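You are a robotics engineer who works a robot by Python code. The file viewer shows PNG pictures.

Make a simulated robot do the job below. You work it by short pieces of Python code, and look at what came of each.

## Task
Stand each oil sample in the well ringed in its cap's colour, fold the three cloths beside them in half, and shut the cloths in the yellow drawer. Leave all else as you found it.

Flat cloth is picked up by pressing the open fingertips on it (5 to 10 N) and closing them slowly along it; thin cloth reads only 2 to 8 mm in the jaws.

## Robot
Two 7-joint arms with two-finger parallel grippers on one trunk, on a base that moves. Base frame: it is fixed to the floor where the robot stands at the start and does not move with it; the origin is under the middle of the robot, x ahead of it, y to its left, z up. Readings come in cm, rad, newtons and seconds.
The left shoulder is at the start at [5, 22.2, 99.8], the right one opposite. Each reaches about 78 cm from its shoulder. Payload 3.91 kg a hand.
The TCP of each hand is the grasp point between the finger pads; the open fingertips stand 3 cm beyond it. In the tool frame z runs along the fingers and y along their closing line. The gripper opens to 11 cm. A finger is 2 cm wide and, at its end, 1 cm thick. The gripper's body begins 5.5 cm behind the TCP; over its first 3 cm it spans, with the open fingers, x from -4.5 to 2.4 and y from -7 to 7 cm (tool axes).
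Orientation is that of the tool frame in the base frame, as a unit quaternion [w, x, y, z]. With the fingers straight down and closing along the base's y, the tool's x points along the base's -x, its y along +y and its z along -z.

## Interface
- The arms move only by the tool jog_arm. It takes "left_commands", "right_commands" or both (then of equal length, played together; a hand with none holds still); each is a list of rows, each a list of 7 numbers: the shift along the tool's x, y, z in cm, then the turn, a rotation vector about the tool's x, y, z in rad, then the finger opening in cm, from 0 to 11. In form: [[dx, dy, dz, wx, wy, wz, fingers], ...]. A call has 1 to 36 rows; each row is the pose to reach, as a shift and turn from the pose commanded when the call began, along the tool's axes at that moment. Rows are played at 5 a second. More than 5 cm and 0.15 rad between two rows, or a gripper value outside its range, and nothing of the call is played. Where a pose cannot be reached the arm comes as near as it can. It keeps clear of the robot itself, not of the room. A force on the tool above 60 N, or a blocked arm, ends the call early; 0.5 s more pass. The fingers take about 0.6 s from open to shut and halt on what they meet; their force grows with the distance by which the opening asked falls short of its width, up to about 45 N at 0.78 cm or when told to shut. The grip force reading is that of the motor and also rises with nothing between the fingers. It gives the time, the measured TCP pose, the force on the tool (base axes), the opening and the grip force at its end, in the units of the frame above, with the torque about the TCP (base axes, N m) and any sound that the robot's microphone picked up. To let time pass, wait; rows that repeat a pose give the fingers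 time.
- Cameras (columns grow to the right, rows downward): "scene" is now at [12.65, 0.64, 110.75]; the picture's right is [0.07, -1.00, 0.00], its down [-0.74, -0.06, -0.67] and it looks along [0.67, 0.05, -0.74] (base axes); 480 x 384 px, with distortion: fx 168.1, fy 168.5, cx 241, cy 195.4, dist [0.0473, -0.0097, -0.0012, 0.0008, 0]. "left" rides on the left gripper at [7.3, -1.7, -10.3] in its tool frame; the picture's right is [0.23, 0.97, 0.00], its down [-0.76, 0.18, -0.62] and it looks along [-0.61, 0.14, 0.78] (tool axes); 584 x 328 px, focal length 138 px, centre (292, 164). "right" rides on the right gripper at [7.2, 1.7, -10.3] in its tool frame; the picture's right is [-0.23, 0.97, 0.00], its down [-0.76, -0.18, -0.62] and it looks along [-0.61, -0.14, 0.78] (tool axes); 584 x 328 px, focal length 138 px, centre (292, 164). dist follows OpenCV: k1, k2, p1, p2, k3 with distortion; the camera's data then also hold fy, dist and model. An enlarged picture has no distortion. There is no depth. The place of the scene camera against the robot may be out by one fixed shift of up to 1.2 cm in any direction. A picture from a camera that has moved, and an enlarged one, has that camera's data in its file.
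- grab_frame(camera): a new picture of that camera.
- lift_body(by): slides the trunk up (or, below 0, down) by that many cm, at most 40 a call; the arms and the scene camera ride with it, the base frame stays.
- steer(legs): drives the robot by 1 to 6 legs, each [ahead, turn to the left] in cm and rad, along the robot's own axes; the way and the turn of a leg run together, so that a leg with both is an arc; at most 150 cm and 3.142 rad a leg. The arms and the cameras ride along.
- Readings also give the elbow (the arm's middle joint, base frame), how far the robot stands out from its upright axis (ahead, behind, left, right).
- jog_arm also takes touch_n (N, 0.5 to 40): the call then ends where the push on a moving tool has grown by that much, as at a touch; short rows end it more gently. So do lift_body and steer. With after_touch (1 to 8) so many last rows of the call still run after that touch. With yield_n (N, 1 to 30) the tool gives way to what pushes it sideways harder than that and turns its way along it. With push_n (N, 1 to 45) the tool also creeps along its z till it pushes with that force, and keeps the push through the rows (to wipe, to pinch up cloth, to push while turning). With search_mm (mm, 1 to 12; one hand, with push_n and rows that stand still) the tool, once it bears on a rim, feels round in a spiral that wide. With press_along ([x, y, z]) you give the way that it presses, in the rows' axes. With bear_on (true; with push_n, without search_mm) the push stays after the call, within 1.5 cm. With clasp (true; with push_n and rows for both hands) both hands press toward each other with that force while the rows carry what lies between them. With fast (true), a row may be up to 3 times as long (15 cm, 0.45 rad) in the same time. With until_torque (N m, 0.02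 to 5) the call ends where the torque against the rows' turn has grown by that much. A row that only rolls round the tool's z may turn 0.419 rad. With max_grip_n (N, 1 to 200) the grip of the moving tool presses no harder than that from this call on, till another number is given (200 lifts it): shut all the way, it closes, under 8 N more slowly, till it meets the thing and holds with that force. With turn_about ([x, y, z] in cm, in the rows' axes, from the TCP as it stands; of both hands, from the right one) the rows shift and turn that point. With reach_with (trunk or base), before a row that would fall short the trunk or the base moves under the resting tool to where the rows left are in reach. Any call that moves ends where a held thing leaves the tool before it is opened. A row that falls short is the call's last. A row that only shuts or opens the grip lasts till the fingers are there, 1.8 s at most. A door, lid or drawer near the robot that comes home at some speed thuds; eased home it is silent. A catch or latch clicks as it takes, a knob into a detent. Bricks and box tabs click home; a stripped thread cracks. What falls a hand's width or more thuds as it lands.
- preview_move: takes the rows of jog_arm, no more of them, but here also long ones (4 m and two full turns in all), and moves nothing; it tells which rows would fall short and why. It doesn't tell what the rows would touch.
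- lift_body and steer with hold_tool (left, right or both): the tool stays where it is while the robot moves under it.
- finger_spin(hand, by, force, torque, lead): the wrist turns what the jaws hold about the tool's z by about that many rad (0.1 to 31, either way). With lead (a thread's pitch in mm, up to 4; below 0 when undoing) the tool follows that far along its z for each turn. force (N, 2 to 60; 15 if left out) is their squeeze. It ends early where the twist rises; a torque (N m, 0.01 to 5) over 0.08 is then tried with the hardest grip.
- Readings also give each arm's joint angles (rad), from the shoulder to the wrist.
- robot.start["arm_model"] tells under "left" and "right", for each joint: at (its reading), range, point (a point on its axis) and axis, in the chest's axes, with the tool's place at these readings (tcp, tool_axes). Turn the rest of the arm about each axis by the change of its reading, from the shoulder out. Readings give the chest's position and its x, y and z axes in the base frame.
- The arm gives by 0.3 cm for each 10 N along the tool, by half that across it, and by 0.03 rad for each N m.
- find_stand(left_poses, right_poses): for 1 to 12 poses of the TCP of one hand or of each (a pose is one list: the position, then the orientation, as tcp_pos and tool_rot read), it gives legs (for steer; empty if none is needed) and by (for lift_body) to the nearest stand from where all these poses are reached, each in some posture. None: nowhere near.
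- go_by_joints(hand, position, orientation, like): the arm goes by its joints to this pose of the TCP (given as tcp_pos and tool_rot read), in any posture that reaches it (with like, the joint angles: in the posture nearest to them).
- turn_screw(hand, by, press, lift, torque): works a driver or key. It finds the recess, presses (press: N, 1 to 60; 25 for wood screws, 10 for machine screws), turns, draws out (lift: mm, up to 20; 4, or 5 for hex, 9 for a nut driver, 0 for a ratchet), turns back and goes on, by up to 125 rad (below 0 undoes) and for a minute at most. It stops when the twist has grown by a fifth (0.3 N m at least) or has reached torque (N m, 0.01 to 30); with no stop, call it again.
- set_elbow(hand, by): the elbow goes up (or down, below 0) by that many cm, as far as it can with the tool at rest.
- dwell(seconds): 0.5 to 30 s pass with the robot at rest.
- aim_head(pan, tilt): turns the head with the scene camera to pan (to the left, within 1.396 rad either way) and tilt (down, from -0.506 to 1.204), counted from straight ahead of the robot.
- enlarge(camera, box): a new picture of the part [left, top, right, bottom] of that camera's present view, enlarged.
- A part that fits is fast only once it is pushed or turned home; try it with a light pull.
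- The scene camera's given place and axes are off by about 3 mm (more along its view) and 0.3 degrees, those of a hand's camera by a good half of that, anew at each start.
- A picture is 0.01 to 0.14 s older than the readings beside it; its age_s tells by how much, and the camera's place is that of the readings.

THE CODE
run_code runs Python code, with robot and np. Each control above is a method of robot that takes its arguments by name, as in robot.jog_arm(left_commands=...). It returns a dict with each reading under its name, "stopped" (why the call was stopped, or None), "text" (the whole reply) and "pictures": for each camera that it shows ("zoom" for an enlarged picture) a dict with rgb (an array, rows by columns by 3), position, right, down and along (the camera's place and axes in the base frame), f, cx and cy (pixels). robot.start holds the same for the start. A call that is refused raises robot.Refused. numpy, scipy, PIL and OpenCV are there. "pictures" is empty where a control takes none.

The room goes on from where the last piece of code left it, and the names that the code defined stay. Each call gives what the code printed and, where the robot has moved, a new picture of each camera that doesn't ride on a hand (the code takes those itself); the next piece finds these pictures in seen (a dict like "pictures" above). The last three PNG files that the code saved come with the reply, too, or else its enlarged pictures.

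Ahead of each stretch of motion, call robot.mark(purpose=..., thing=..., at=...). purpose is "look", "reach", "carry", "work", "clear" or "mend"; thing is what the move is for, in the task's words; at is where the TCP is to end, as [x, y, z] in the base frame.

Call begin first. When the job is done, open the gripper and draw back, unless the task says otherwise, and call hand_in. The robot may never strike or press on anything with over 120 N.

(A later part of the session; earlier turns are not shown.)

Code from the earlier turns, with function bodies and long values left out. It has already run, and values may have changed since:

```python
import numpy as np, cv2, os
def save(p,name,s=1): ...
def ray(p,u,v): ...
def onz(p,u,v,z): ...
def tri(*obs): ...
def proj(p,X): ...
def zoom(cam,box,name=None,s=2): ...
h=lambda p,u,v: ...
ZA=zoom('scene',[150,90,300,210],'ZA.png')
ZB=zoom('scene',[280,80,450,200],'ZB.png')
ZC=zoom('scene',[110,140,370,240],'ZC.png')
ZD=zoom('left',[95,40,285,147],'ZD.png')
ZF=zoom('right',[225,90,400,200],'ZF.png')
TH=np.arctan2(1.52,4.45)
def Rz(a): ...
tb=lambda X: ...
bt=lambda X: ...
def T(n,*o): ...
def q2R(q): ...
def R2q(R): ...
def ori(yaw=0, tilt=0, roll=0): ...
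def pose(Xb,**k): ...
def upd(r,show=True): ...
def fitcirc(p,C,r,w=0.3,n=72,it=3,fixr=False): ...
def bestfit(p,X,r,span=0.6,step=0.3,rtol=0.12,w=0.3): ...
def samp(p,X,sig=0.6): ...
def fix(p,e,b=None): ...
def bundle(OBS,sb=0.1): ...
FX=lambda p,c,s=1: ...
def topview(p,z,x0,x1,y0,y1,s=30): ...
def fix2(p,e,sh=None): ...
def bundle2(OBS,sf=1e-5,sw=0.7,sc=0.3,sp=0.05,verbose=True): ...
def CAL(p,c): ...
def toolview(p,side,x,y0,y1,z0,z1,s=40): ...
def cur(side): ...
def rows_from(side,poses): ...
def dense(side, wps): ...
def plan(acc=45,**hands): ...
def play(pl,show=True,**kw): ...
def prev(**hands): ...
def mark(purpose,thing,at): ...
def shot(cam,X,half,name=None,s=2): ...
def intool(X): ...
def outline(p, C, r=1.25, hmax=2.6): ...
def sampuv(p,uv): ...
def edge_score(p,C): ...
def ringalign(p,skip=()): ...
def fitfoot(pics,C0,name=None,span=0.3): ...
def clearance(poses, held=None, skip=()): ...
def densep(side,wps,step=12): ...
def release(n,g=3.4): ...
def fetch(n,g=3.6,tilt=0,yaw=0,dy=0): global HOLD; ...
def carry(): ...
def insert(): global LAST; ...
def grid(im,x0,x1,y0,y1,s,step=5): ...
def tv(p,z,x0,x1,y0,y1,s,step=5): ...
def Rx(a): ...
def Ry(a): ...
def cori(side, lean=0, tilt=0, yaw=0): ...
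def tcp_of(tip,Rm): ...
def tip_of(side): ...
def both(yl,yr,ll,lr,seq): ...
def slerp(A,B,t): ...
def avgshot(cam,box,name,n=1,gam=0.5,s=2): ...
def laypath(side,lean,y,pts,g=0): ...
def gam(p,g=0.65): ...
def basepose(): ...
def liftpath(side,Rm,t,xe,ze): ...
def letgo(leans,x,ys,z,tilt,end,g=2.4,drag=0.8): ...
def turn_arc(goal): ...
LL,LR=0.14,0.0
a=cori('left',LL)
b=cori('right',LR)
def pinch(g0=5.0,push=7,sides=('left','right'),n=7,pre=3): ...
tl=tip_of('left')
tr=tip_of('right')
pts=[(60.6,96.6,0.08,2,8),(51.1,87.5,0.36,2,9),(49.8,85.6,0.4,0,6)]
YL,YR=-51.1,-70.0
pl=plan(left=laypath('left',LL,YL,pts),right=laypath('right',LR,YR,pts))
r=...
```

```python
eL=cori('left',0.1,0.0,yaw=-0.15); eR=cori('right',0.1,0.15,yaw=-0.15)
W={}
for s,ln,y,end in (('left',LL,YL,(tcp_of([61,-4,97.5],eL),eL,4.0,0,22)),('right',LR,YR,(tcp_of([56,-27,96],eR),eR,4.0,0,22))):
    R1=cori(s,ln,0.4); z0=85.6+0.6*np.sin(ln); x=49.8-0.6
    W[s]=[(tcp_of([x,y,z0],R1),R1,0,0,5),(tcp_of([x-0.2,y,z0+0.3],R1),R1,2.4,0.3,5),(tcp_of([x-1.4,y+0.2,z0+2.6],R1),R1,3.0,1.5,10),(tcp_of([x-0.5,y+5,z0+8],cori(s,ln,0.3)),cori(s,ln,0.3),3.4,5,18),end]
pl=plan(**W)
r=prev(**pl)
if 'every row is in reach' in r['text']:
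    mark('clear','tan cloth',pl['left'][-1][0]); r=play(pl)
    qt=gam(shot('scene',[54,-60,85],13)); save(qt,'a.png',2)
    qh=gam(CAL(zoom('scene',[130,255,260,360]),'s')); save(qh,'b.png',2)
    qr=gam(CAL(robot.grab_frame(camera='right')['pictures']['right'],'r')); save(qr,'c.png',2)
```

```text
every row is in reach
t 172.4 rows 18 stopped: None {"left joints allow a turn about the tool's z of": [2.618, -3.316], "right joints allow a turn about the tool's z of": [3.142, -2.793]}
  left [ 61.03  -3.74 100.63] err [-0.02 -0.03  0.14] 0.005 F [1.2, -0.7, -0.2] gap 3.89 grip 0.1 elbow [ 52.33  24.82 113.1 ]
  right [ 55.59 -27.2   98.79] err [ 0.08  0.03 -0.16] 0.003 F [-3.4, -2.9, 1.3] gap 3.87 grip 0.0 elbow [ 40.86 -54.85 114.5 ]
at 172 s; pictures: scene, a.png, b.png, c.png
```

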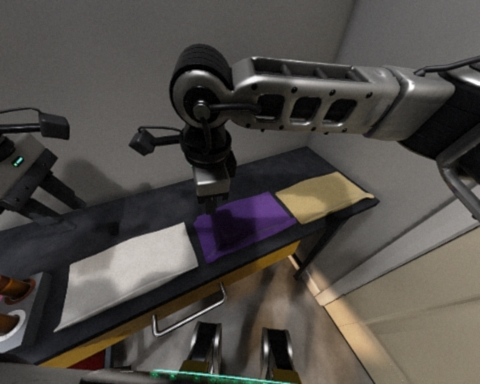

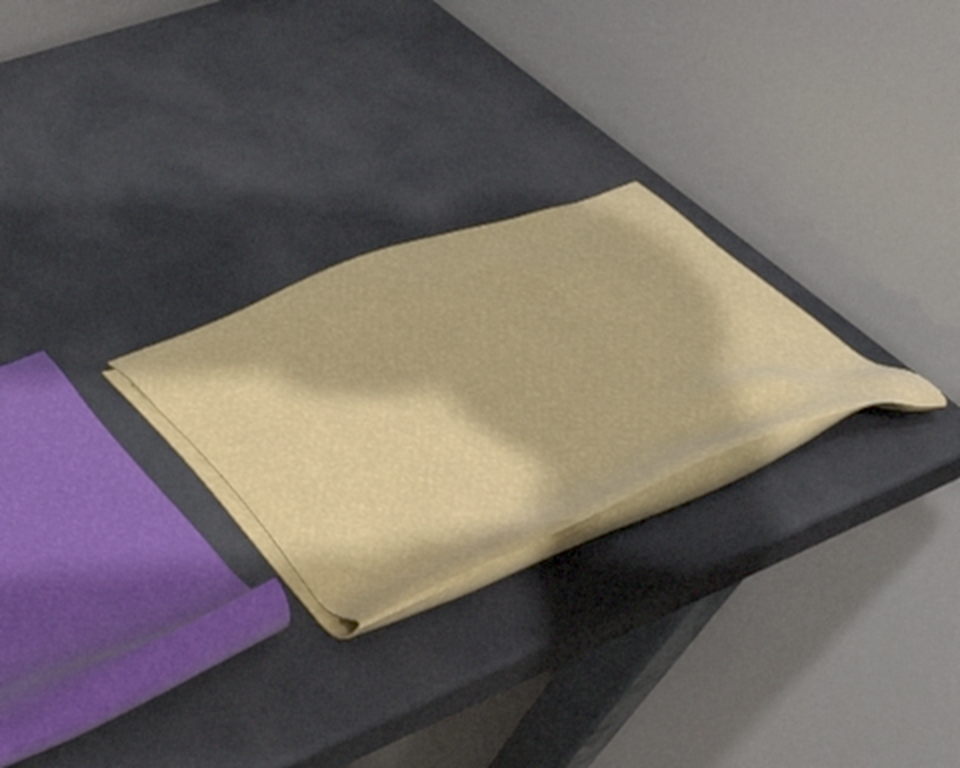

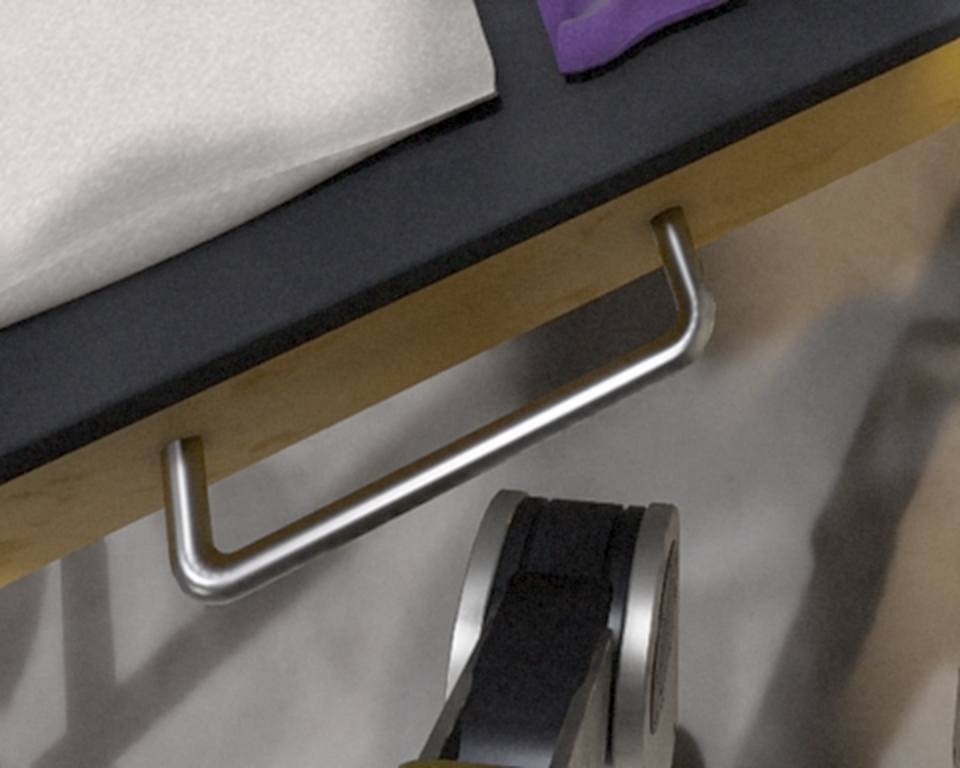

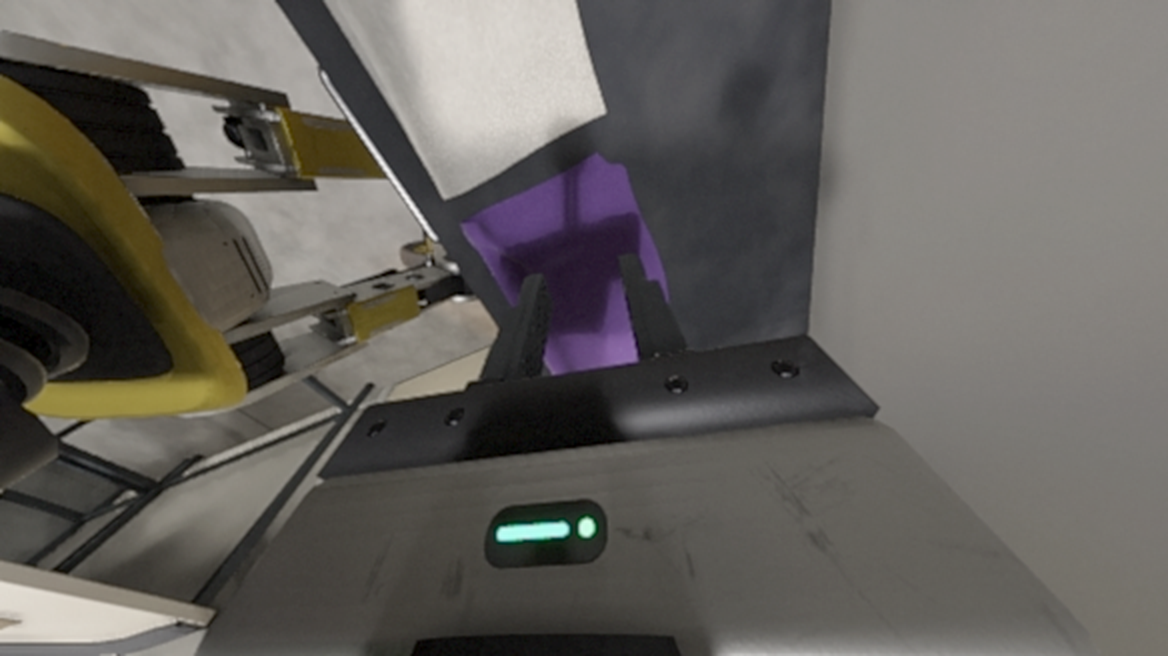

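```python
r=upd(robot.grab_frame(camera='scene'),False); print(r['text'][:200]); print(basepose(),cur('left')[0],cur('right')[0])
cA,cD,cF,cC,cB=CAL(ZA,'s'),CAL(ZD,'l'),CAL(ZF,'r'),CAL(ZC,'s'),CAL(ZB,'s')
T('handle L corner',h(cA,497,680),h(cD,577,143),h(qh,207,577))
T('handle R corner',h(cA,829,618),h(cD,108,200),h(qh,692,342))
T('root L',h(cA,473,619),h(qh,182,446))
T('root R',h(cA,805,560),h(qh,668,216),h(cF,583,430))
def onx(p,u,v,x):
    o,d=ray(p,u,v); o=tb(o); d=tb(d); return o+d*(x-o[0])/d[0]
for x in (46.0,):
    for n,p,u,v in [('bottom L',cC,119,482),('top L',cC,48,388),('bottom R',cB,343,604),('top R',cB,425,456)]: print(n,onx(*h(p,u,v),x))
qall=gam(CAL(zoom('scene',[40,160,390,340]),'s'),0.8)
qw=gam(shot('scene',[54,-8,85],15),0.9); qp=gam(shot('scene',[54,-35,85],14),0.7)
save(np.concatenate([tv(qw,84.4,43,66,-22,8,16,2),tv(qp,84.4,43,66,-49,-22,16,2),tv(qt,84.4,43,66,-78,-49,16,2)],1),'top.png')
```

```text
taken
[ 21.83 -17.72  -0.5 ] [ 61.03  -3.74 100.63] [ 55.59 -27.2   98.79]
handle L corner [42.53  5.54 76.15] [0.13, 0.14, 0.18] bench [42.03 -8.5  76.15]
handle R corner [47.23 -8.81 76.15] [0.04, 0.06, 0.07] bench [ 41.85 -23.6   76.15]
root L [46.08  7.13 76.03] [0.06, 0.06] bench [45.91 -8.15 76.03]
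root R [51.23 -8.1  75.86] [0.11, 0.02, 0.13] bench [ 45.86 -24.22  75.86]
bottom L [46.   16.02 70.34]
top L [46.   16.12 80.89]
bottom R [ 46.   -48.53  70.2 ]
top R [ 46.   -48.41  80.61]
at 172 s; pictures: top.png
```

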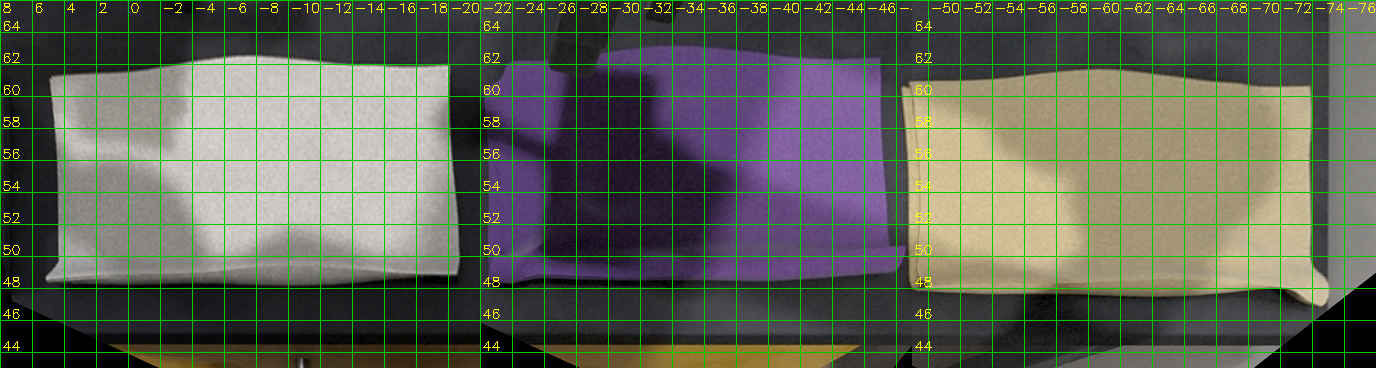

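```python
for u,v in [(450,467),(320,533),(600,391)]: print(tb(onz(*h(qh,u,v),76.1)))
bp=basepose(); goal=np.array([2.3,-24.0,-0.35]); d=bp[:2]-goal[:2]; ch=float(np.arctan2(d[1],d[0]))
legs=[[0,ch-float(bp[2])],[-float(np.linalg.norm(d)),0],[0,float(goal[2])-ch]]; print(legs)
mark('reach','yellow drawer',[41.6,-19.5,77.5])
r=upd(robot.steer(legs=legs)); print(basepose())
q=CAL(zoom('scene',[90,130,400,330],'a.png'),'s')
qr=gam(CAL(robot.grab_frame(camera='right')['pictures']['right'],'r')); save(qr,'b.png',2)
ql=gam(CAL(robot.grab_frame(camera='left')['pictures']['left'],'l')); save(ql,'c.png',2)
```

```text
[ 41.88 -15.67  76.1 ]
[ 41.88 -11.75  76.1 ]
[ 41.87 -20.49  76.1 ]
[[0, 0.8105311177546864], [-20.51163376286468, 0], [0, -0.6613832537692248]]
t 177.9 stopped: None
left bench [ 39.04  -4.31 100.59] F [1.3, 1.3, -0.8] gap 3.89 grip 0.1 elbow [ 26.1   22.58 113.1 ] q [ 1.78  1.58 -1.48  2.37 -1.32  1.69 -0.4 ]
right bench [ 37.12 -28.33  98.79] F [-3.1, -1.5, 0.1] gap 3.87 grip 0.0 elbow [ 26.8  -57.97 114.5 ] q [ 1.63  0.11 -1.46  1.83 -1.61  1.54 -0.21]
[  2.35 -24.4   -0.35]
at 178 s; pictures: scene, a.png, b.png, c.png
```

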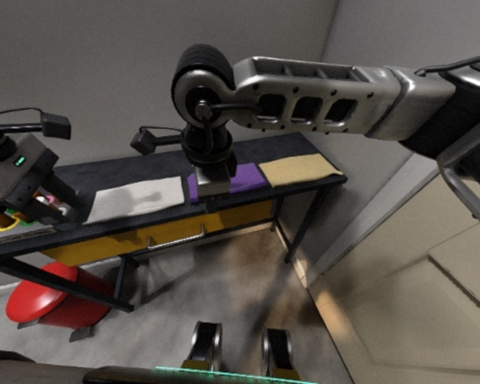

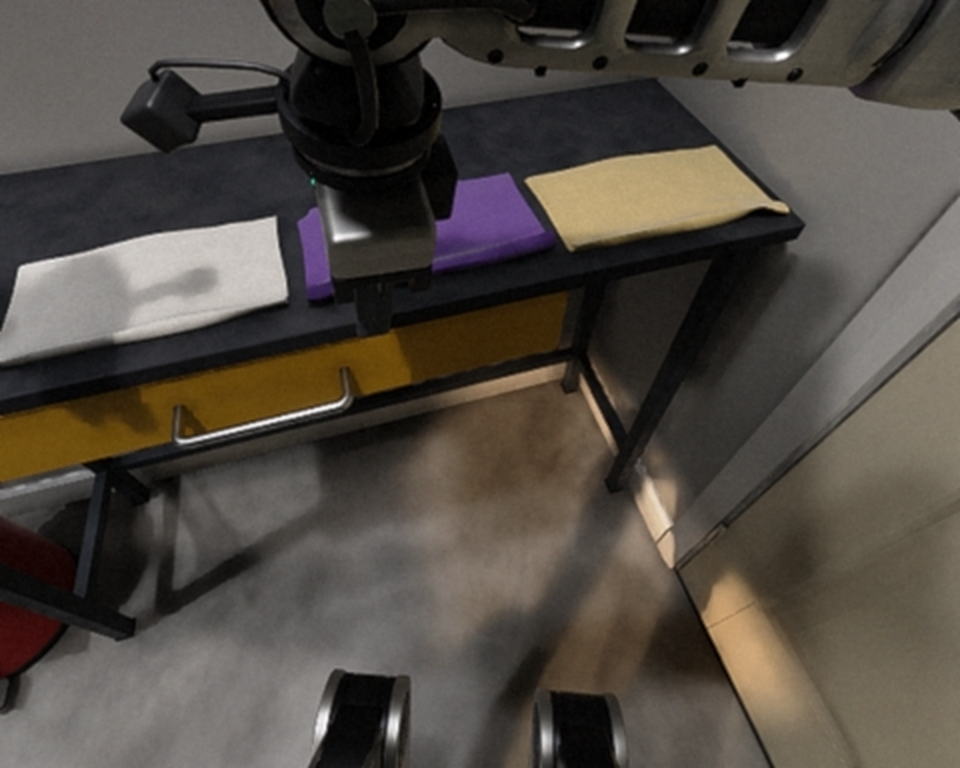

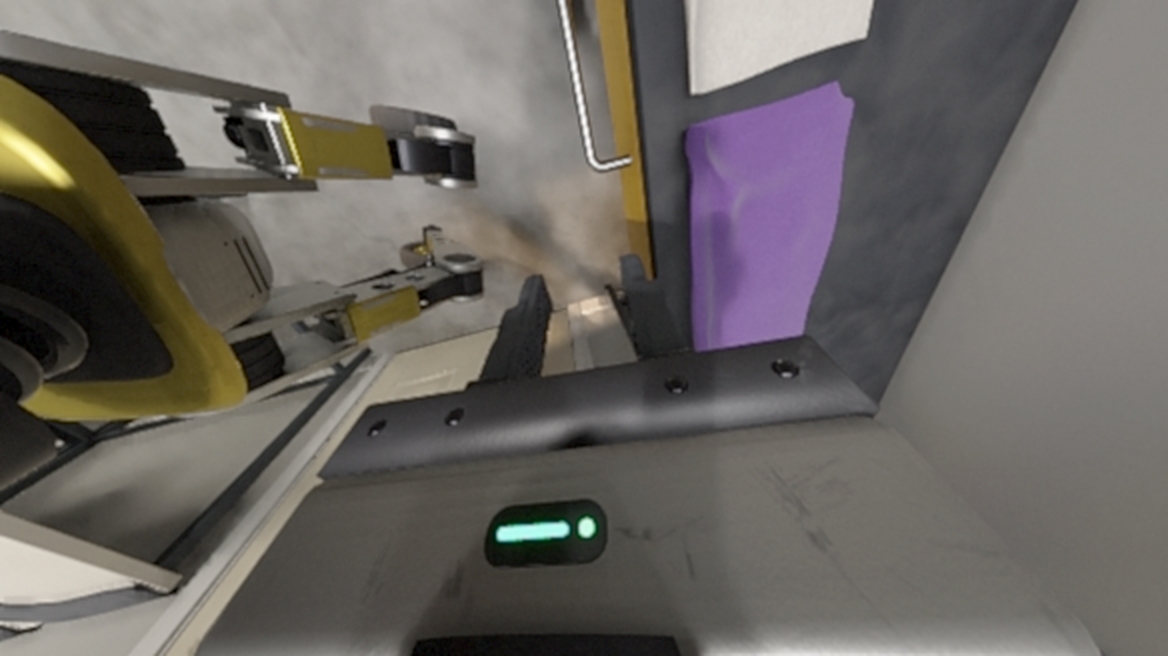

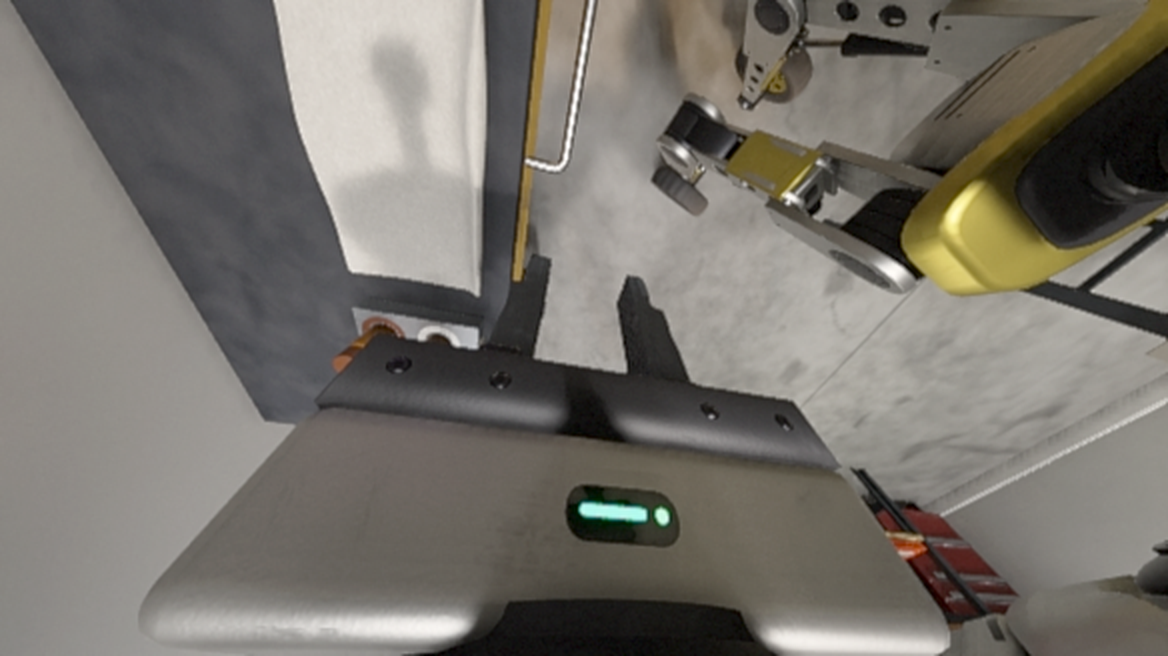

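```python
qr2=gam(CAL(zoom('right',[255,0,365,100]),'r')); save(qr2,'a.png',2)
ql2=gam(CAL(zoom('left',[225,0,335,100]),'l')); save(ql2,'b.png',2)
print('bar R',tb(onz(*h(qr,577,80),76.1)),'bar L',tb(onz(*h(ql,579,80),76.1)))
HY=-19.8; HL=0.1
def hpose(x,t,back=0,g=2.8):
    Rm=cori('right',HL,t); zt=(Rz(-TH)@Rm)[:,2]
    return (np.array([x,HY,76.1])+zt*(1.8-3-back),Rm,g)
ps=[hpose(41.8,0.55,6),hpose(41.8,0.55),hpose(36,0.4),hpose(30,0.25),hpose(25,0.12),hpose(22,0.06),hpose(20,0.05),hpose(18,0.05),hpose(20,0.05,8)]
r=prev(right=ps)
def pair(yl,yr,ll,lr,seq): return both(yl,yr,ll,lr,seq)
for nm,yl,yr,ll,lr in [('white',2.3,-18.4,0.03,0.1),('purple',-24.5,-45,0.05,0.05),('tan',-51,-70,0.14,0.0)]:
    print(nm); prev(**pair(yl,yr,ll,lr,[(48.8,92,0,4),(48.8,84.2,0,4),(48.8,99,0,0)]))
for nm,yl,yr in [('left half',9,-11.7),('mid',-6,-26.7),('right half',-20.5,-41)]:
    print(nm); prev(**pair(yl,yr,0.05,0.08,[(43,96,0,0),(42,85,0,0),(36,79,0.1,0),(30,73,0.1,0),(28,76,0,2),(30,90,0,2)]))
```

```text
bar R [ 42.02 -16.61  76.1 ] bar L [ 41.82 -15.98  76.1 ]
right hand would fall short: row 7, 8, 9 (row 7: the arm would meet the robot's body; short by 1.2 cm and 0.0 rad; the last pose is in reach with the trunk moved by -10.0 cm; with reach_with the robot looks for a place from which the rows are in reach)
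white
right hand would fall short: row 1, 2, 3 (row 1: joint 2 at its end (1 is at the shoulder); short by 0.9 cm and 0.017 rad; no clear posture reaches the last pose from here; it does with the base 10.0 cm ahead and 0.0 to the left; it does with the tool turned by [0.244, 0.087, 0.0] rad about the base axes; with reach_with the robot looks for a place from which the rows are in reach)
purple
every row is in reach
tan
every row is in reach
left half
left hand would fall short: row 6 (row 6: joint 4 at its end (1 is at the shoulder); short by 4.7 cm and 0.0 rad; the last pose is in reach with the trunk moved by -5.0 cm; with reach_with the robot looks for a place from which the rows are in reach)
right hand would fall short: row 1, 2, 3, 4, 6 (row 1: joint 2 at its end (1 is at the shoulder); short by 3.5 cm and 0.035 rad; the last pose is in reach with the trunk moved by -10.0 cm; with reach_with the robot looks for a place from which the rows are in reach)
mid
left hand would fall short: row 5, 6 (row 5: joint 4 at its end (1 is at the shoulder); short by 3.1 cm and 0.087 rad; the last pose is in reach with the trunk moved by -20.0 cm; with reach_with the robot looks for a place from which the rows are in reach)
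right half
left hand would fall short: row 6 (row 6: joint 4 at its end (1 is at the shoulder); short by 5.9 cm and 0.0 rad; the last pose is in reach with the trunk moved by 5.0 cm; with reach_with the robot looks for a place from which the rows are in reach)
at 178 s; pictures: scene, a.png, b.png
```

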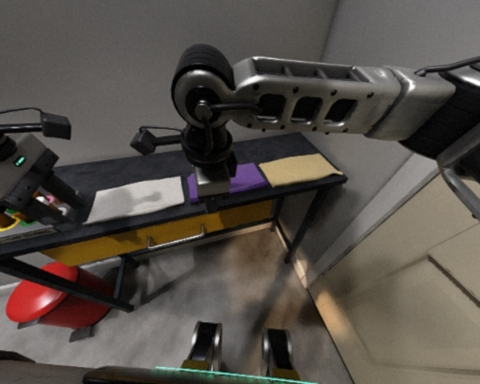

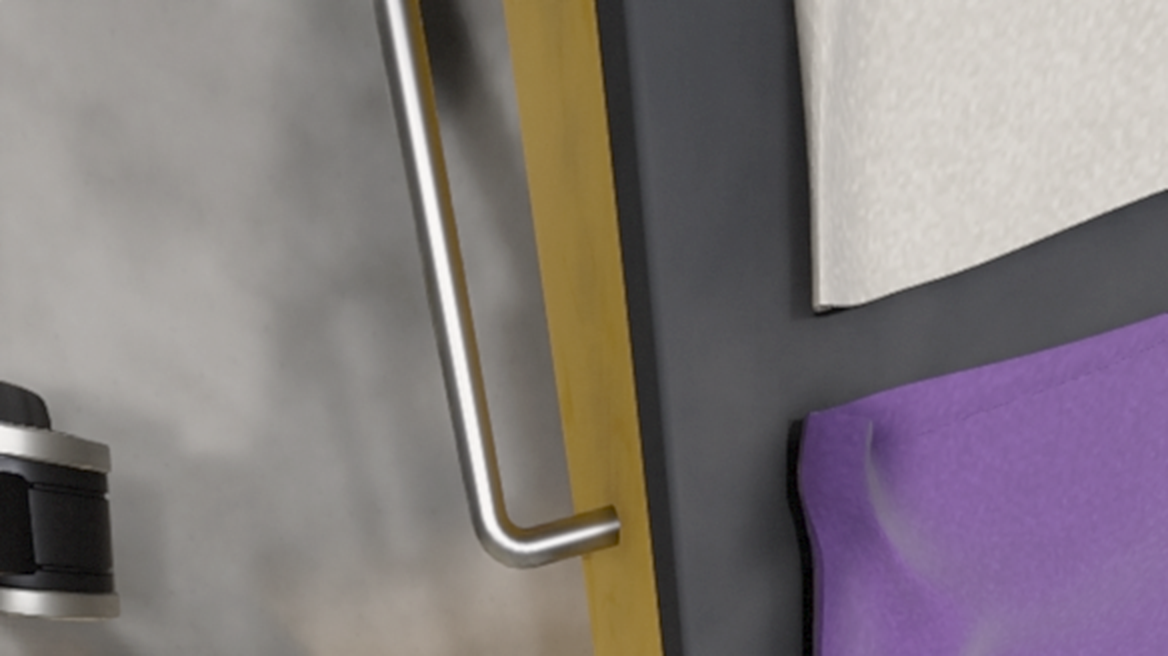

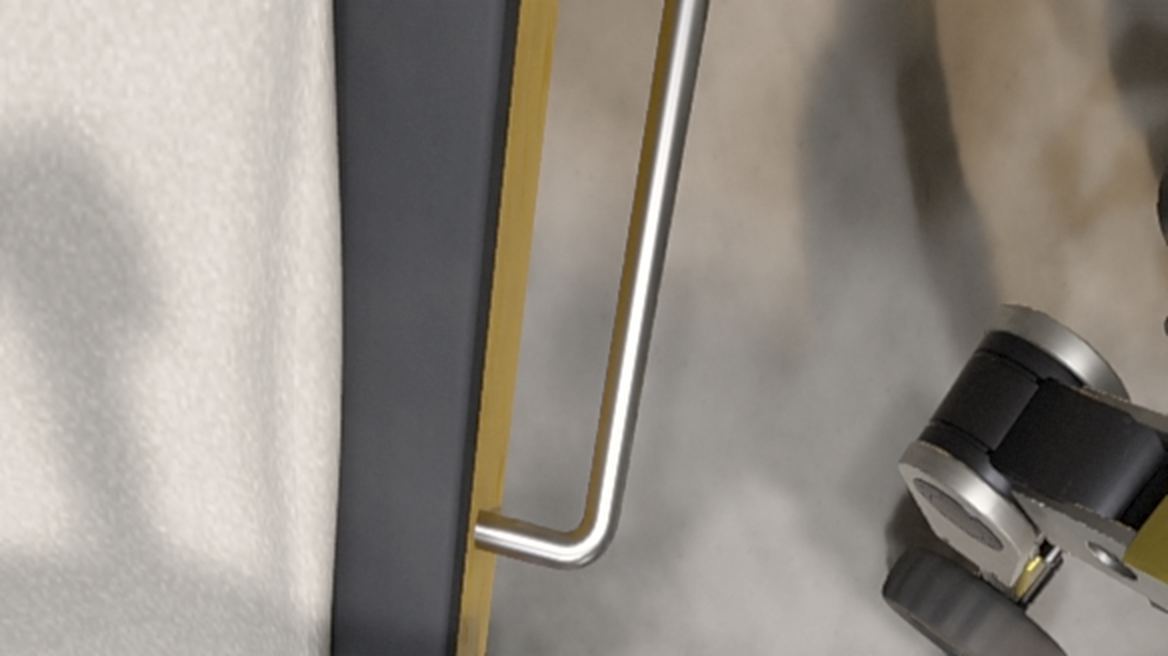

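```python
p1,R1,_=hpose(41.9,0.55,7); p2,_,_=hpose(41.9,0.55,0)
pl=plan(right=[(p1,R1,3.0,4,20),(p2,R1,3.0,0,9)])
r=prev(**pl)
if 'every row is in reach' in r['text']:
    mark('reach','yellow drawer',p2); r=play(pl)
    shot('right',[41.9,HY,76.1],6,'a.png'); shot('scene',[41.9,HY,78],10,'b.png'); shot('left',[41.9,HY,78],8,'c.png')
```

```text
every row is in reach
t 180.9 rows 10 stopped: None {"right joints allow a turn about the tool's z of": [3.316, -3.316]}
  right [ 41.33 -19.95  77.19] err [ 0.05 -0.03  0.07] 0.003 F [-1.2, -1.8, 0.2] gap 3.08 grip 0.0 elbow [ 27.56 -48.62 103.4 ]
at 181 s; pictures: scene, a.png, b.png, c.png
```

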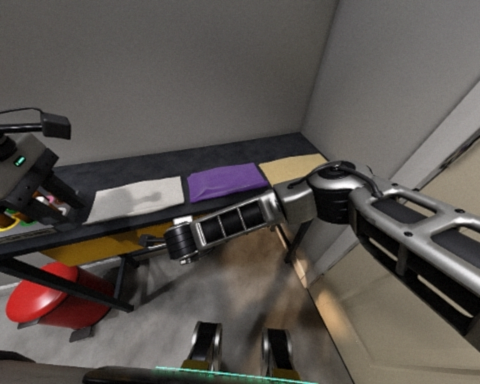

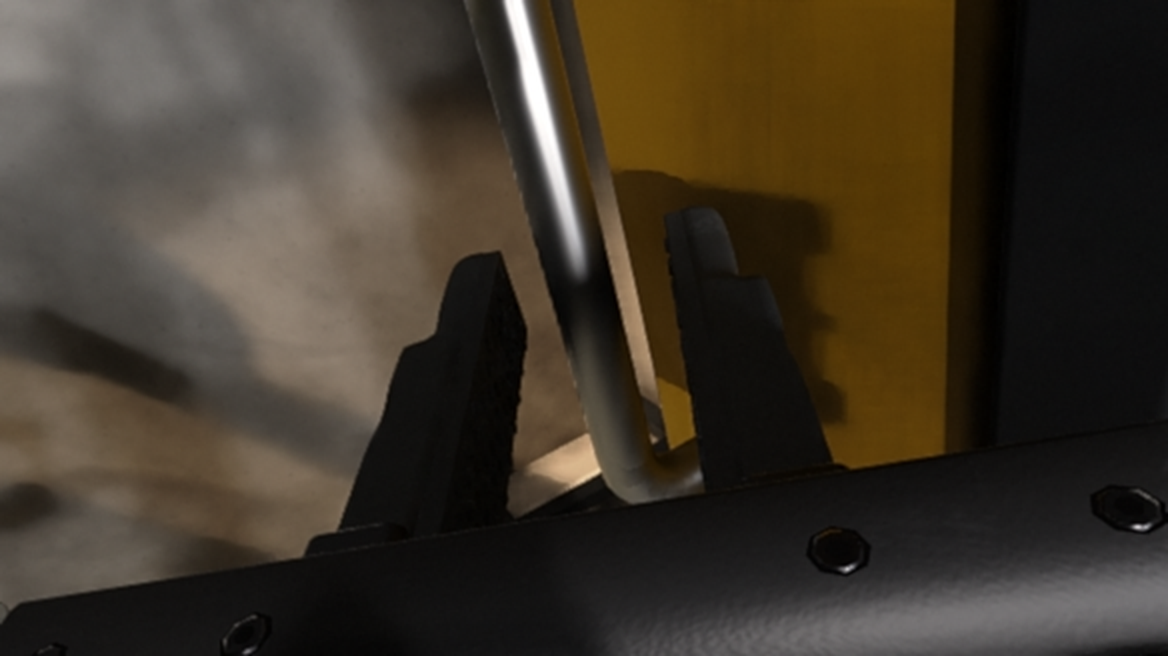

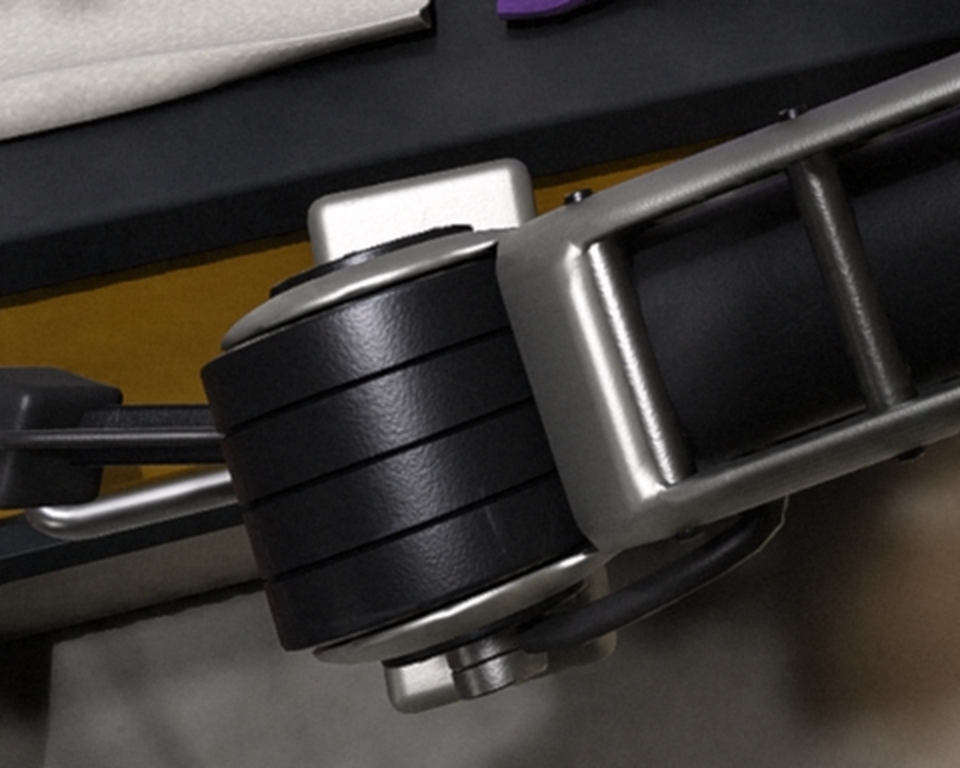

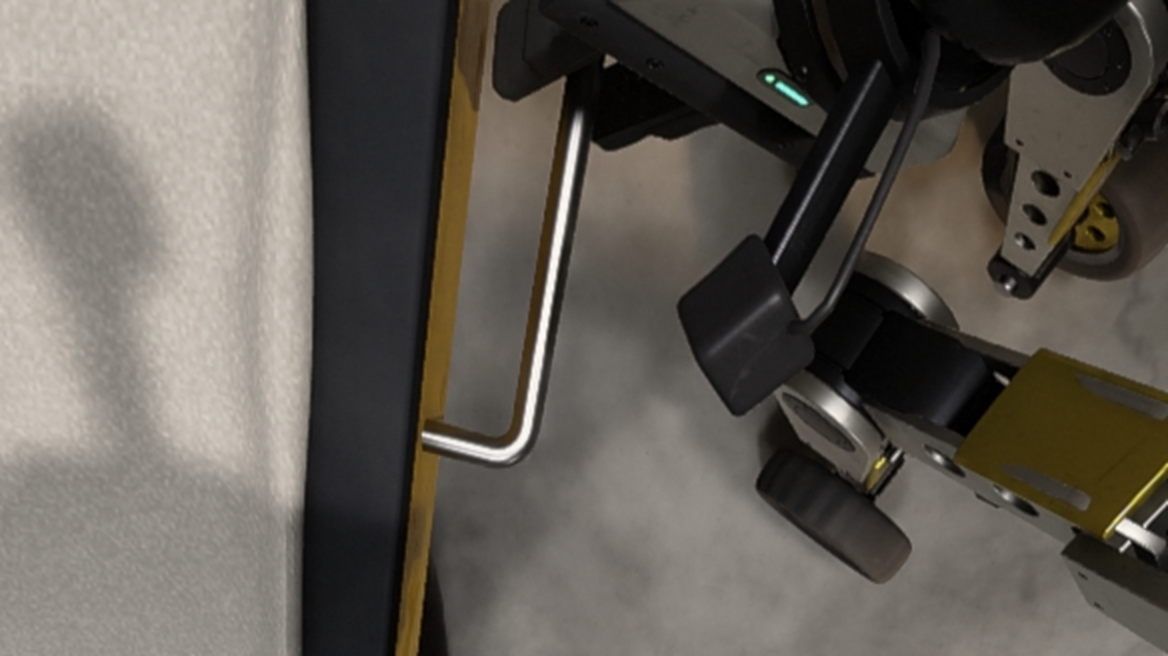

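```python
mark('work','yellow drawer',hpose(21.7,0.05)[0])
G=0.8
ps=[hpose(41.9,0.55,0,G)]+[hpose(x,0.55,0,G) for x in (41.5,41.0,40.5,40.0)]
r=play({'right':ps},touch_n=35); print(r['text'][-250:])
shot('left',[43,-12,78],10,'c.png')
```

```text
t 182.4 rows 5 stopped: None {"right joints allow a turn about the tool's z of": [3.316, -3.491]}
  right [ 40.04 -19.96  77.2 ] err [ 0.66 -0.04  0.08] 0.013 F [9.2, 6.4, -0.5] gap 1.18 grip 19.5 elbow [ 27.47 -48.9  103.3 ]
8, 11.5]
robot x, y, heading: [10.11, -22.33, -0.021]
stands out: [39.0, 29.0, 58.0, 29.0]
chest position: [9.84, -22.01, 112.57]
chest axes: [[0.9998, -0.0187, -0.0008], [0.0187, 0.9998, -0.0006], [0.0008, 0.0006, 1.0]]
head pan, tilt: [0.073, 0.84]
at 182 s; pictures: scene, c.png
```

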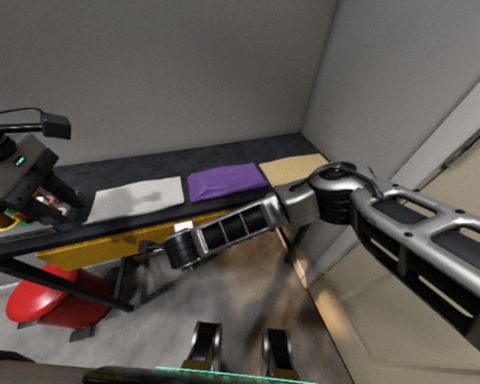

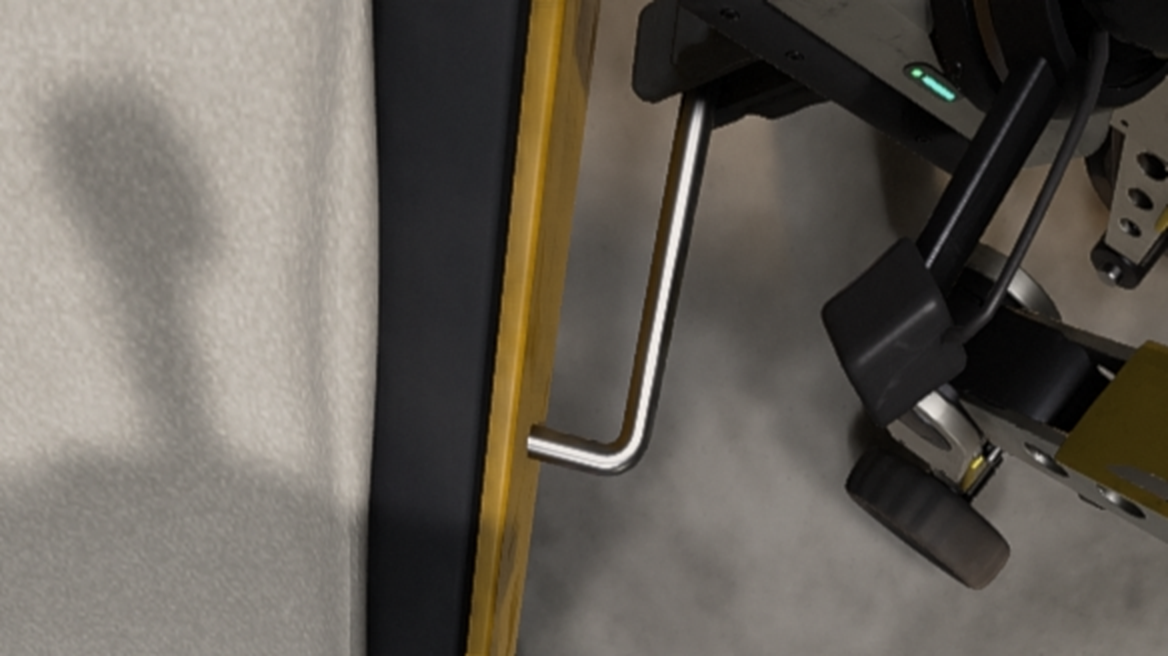

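```python
wps=[(*hpose(x,t,0,G),0,9) for x,t in ((36,0.42),(31,0.26),(28,0.16),(25,0.08))]
r=play(plan(right=wps))
qd=gam(CAL(robot.grab_frame(camera='left')['pictures']['left'],'l'),0.6); save(qd,'a.png',2)
qs=gam(CAL(zoom('scene',[0,170,330,384]),'s'),0.6); save(qs,'b.png',2)
qe=gam(CAL(robot.grab_frame(camera='right')['pictures']['right'],'r'),0.6); save(qe,'c.png',2)
```

```text
t 185.0 rows 10 stopped: None {"right joints allow a turn about the tool's z of": [3.316, -0.698]}
  right [ 24.95 -19.92  77.6 ] err [ 0.04 -0.    0.31] 0.013 F [11.1, 1.7, 3.5] gap 1.18 grip 21.5 elbow [ 26.7  -49.91 101.3 ]
at 185 s; pictures: scene, a.png, b.png, c.png
```

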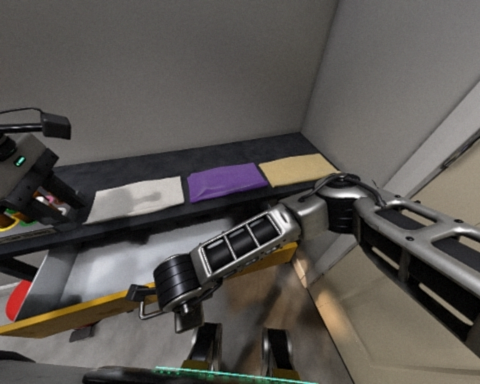

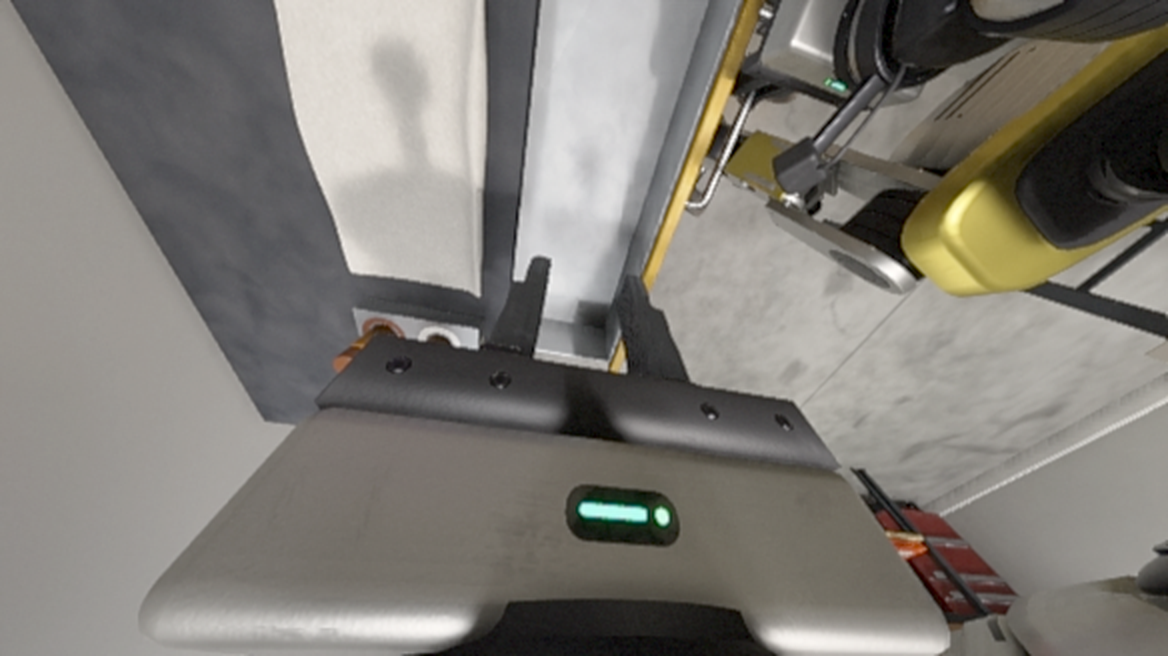

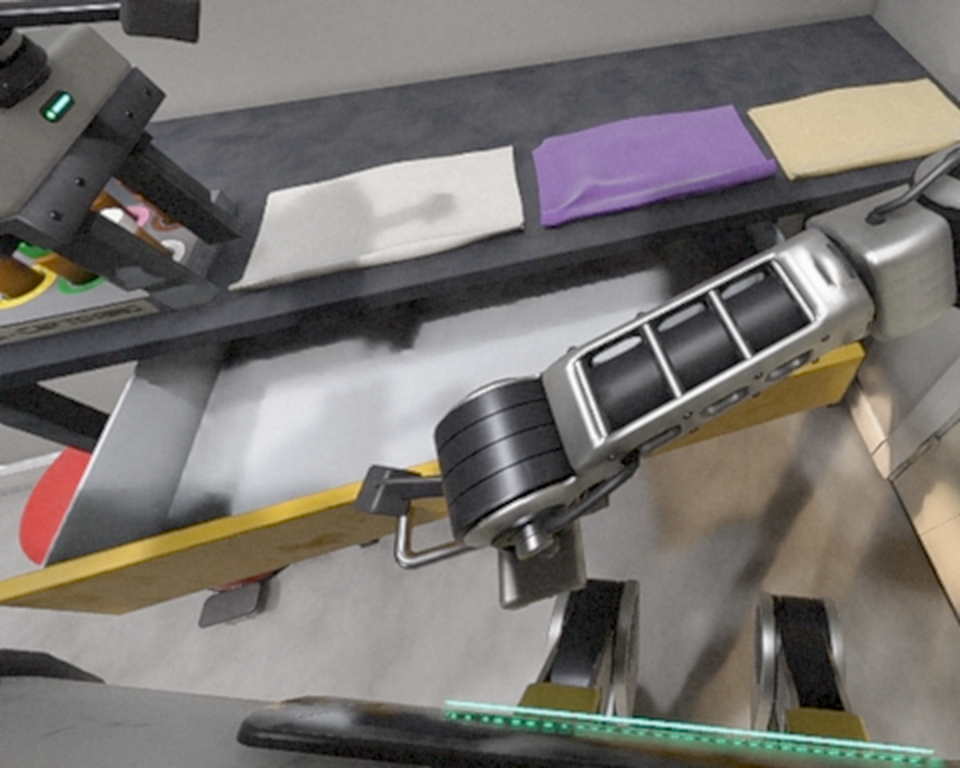

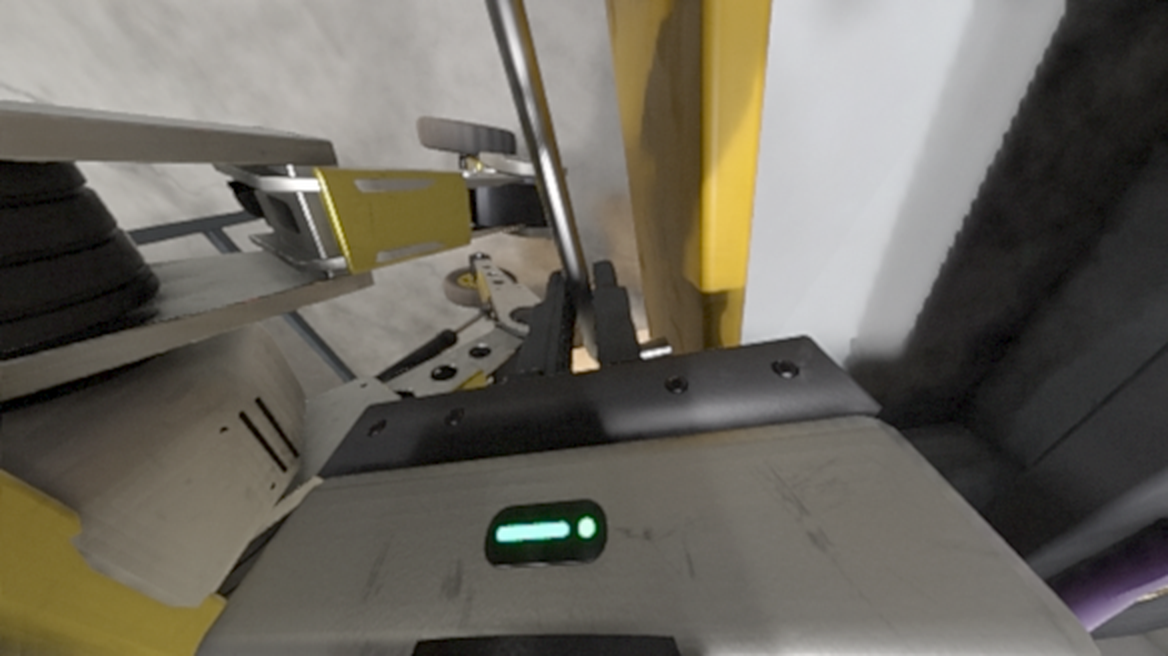

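```python
qd2=gam(CAL(zoom('left',[250,20,400,200]),'l'),0.8); save(qd2,'a.png',2)
qs2=gam(CAL(zoom('scene',[0,230,120,345]),'s'),0.6); save(qs2,'b.png',2)
qe2=gam(CAL(zoom('right',[300,0,584,200]),'r'),0.45); save(qe2,'c.png',2)
```

```text
at 185 s; pictures: a.png, b.png, c.png
```

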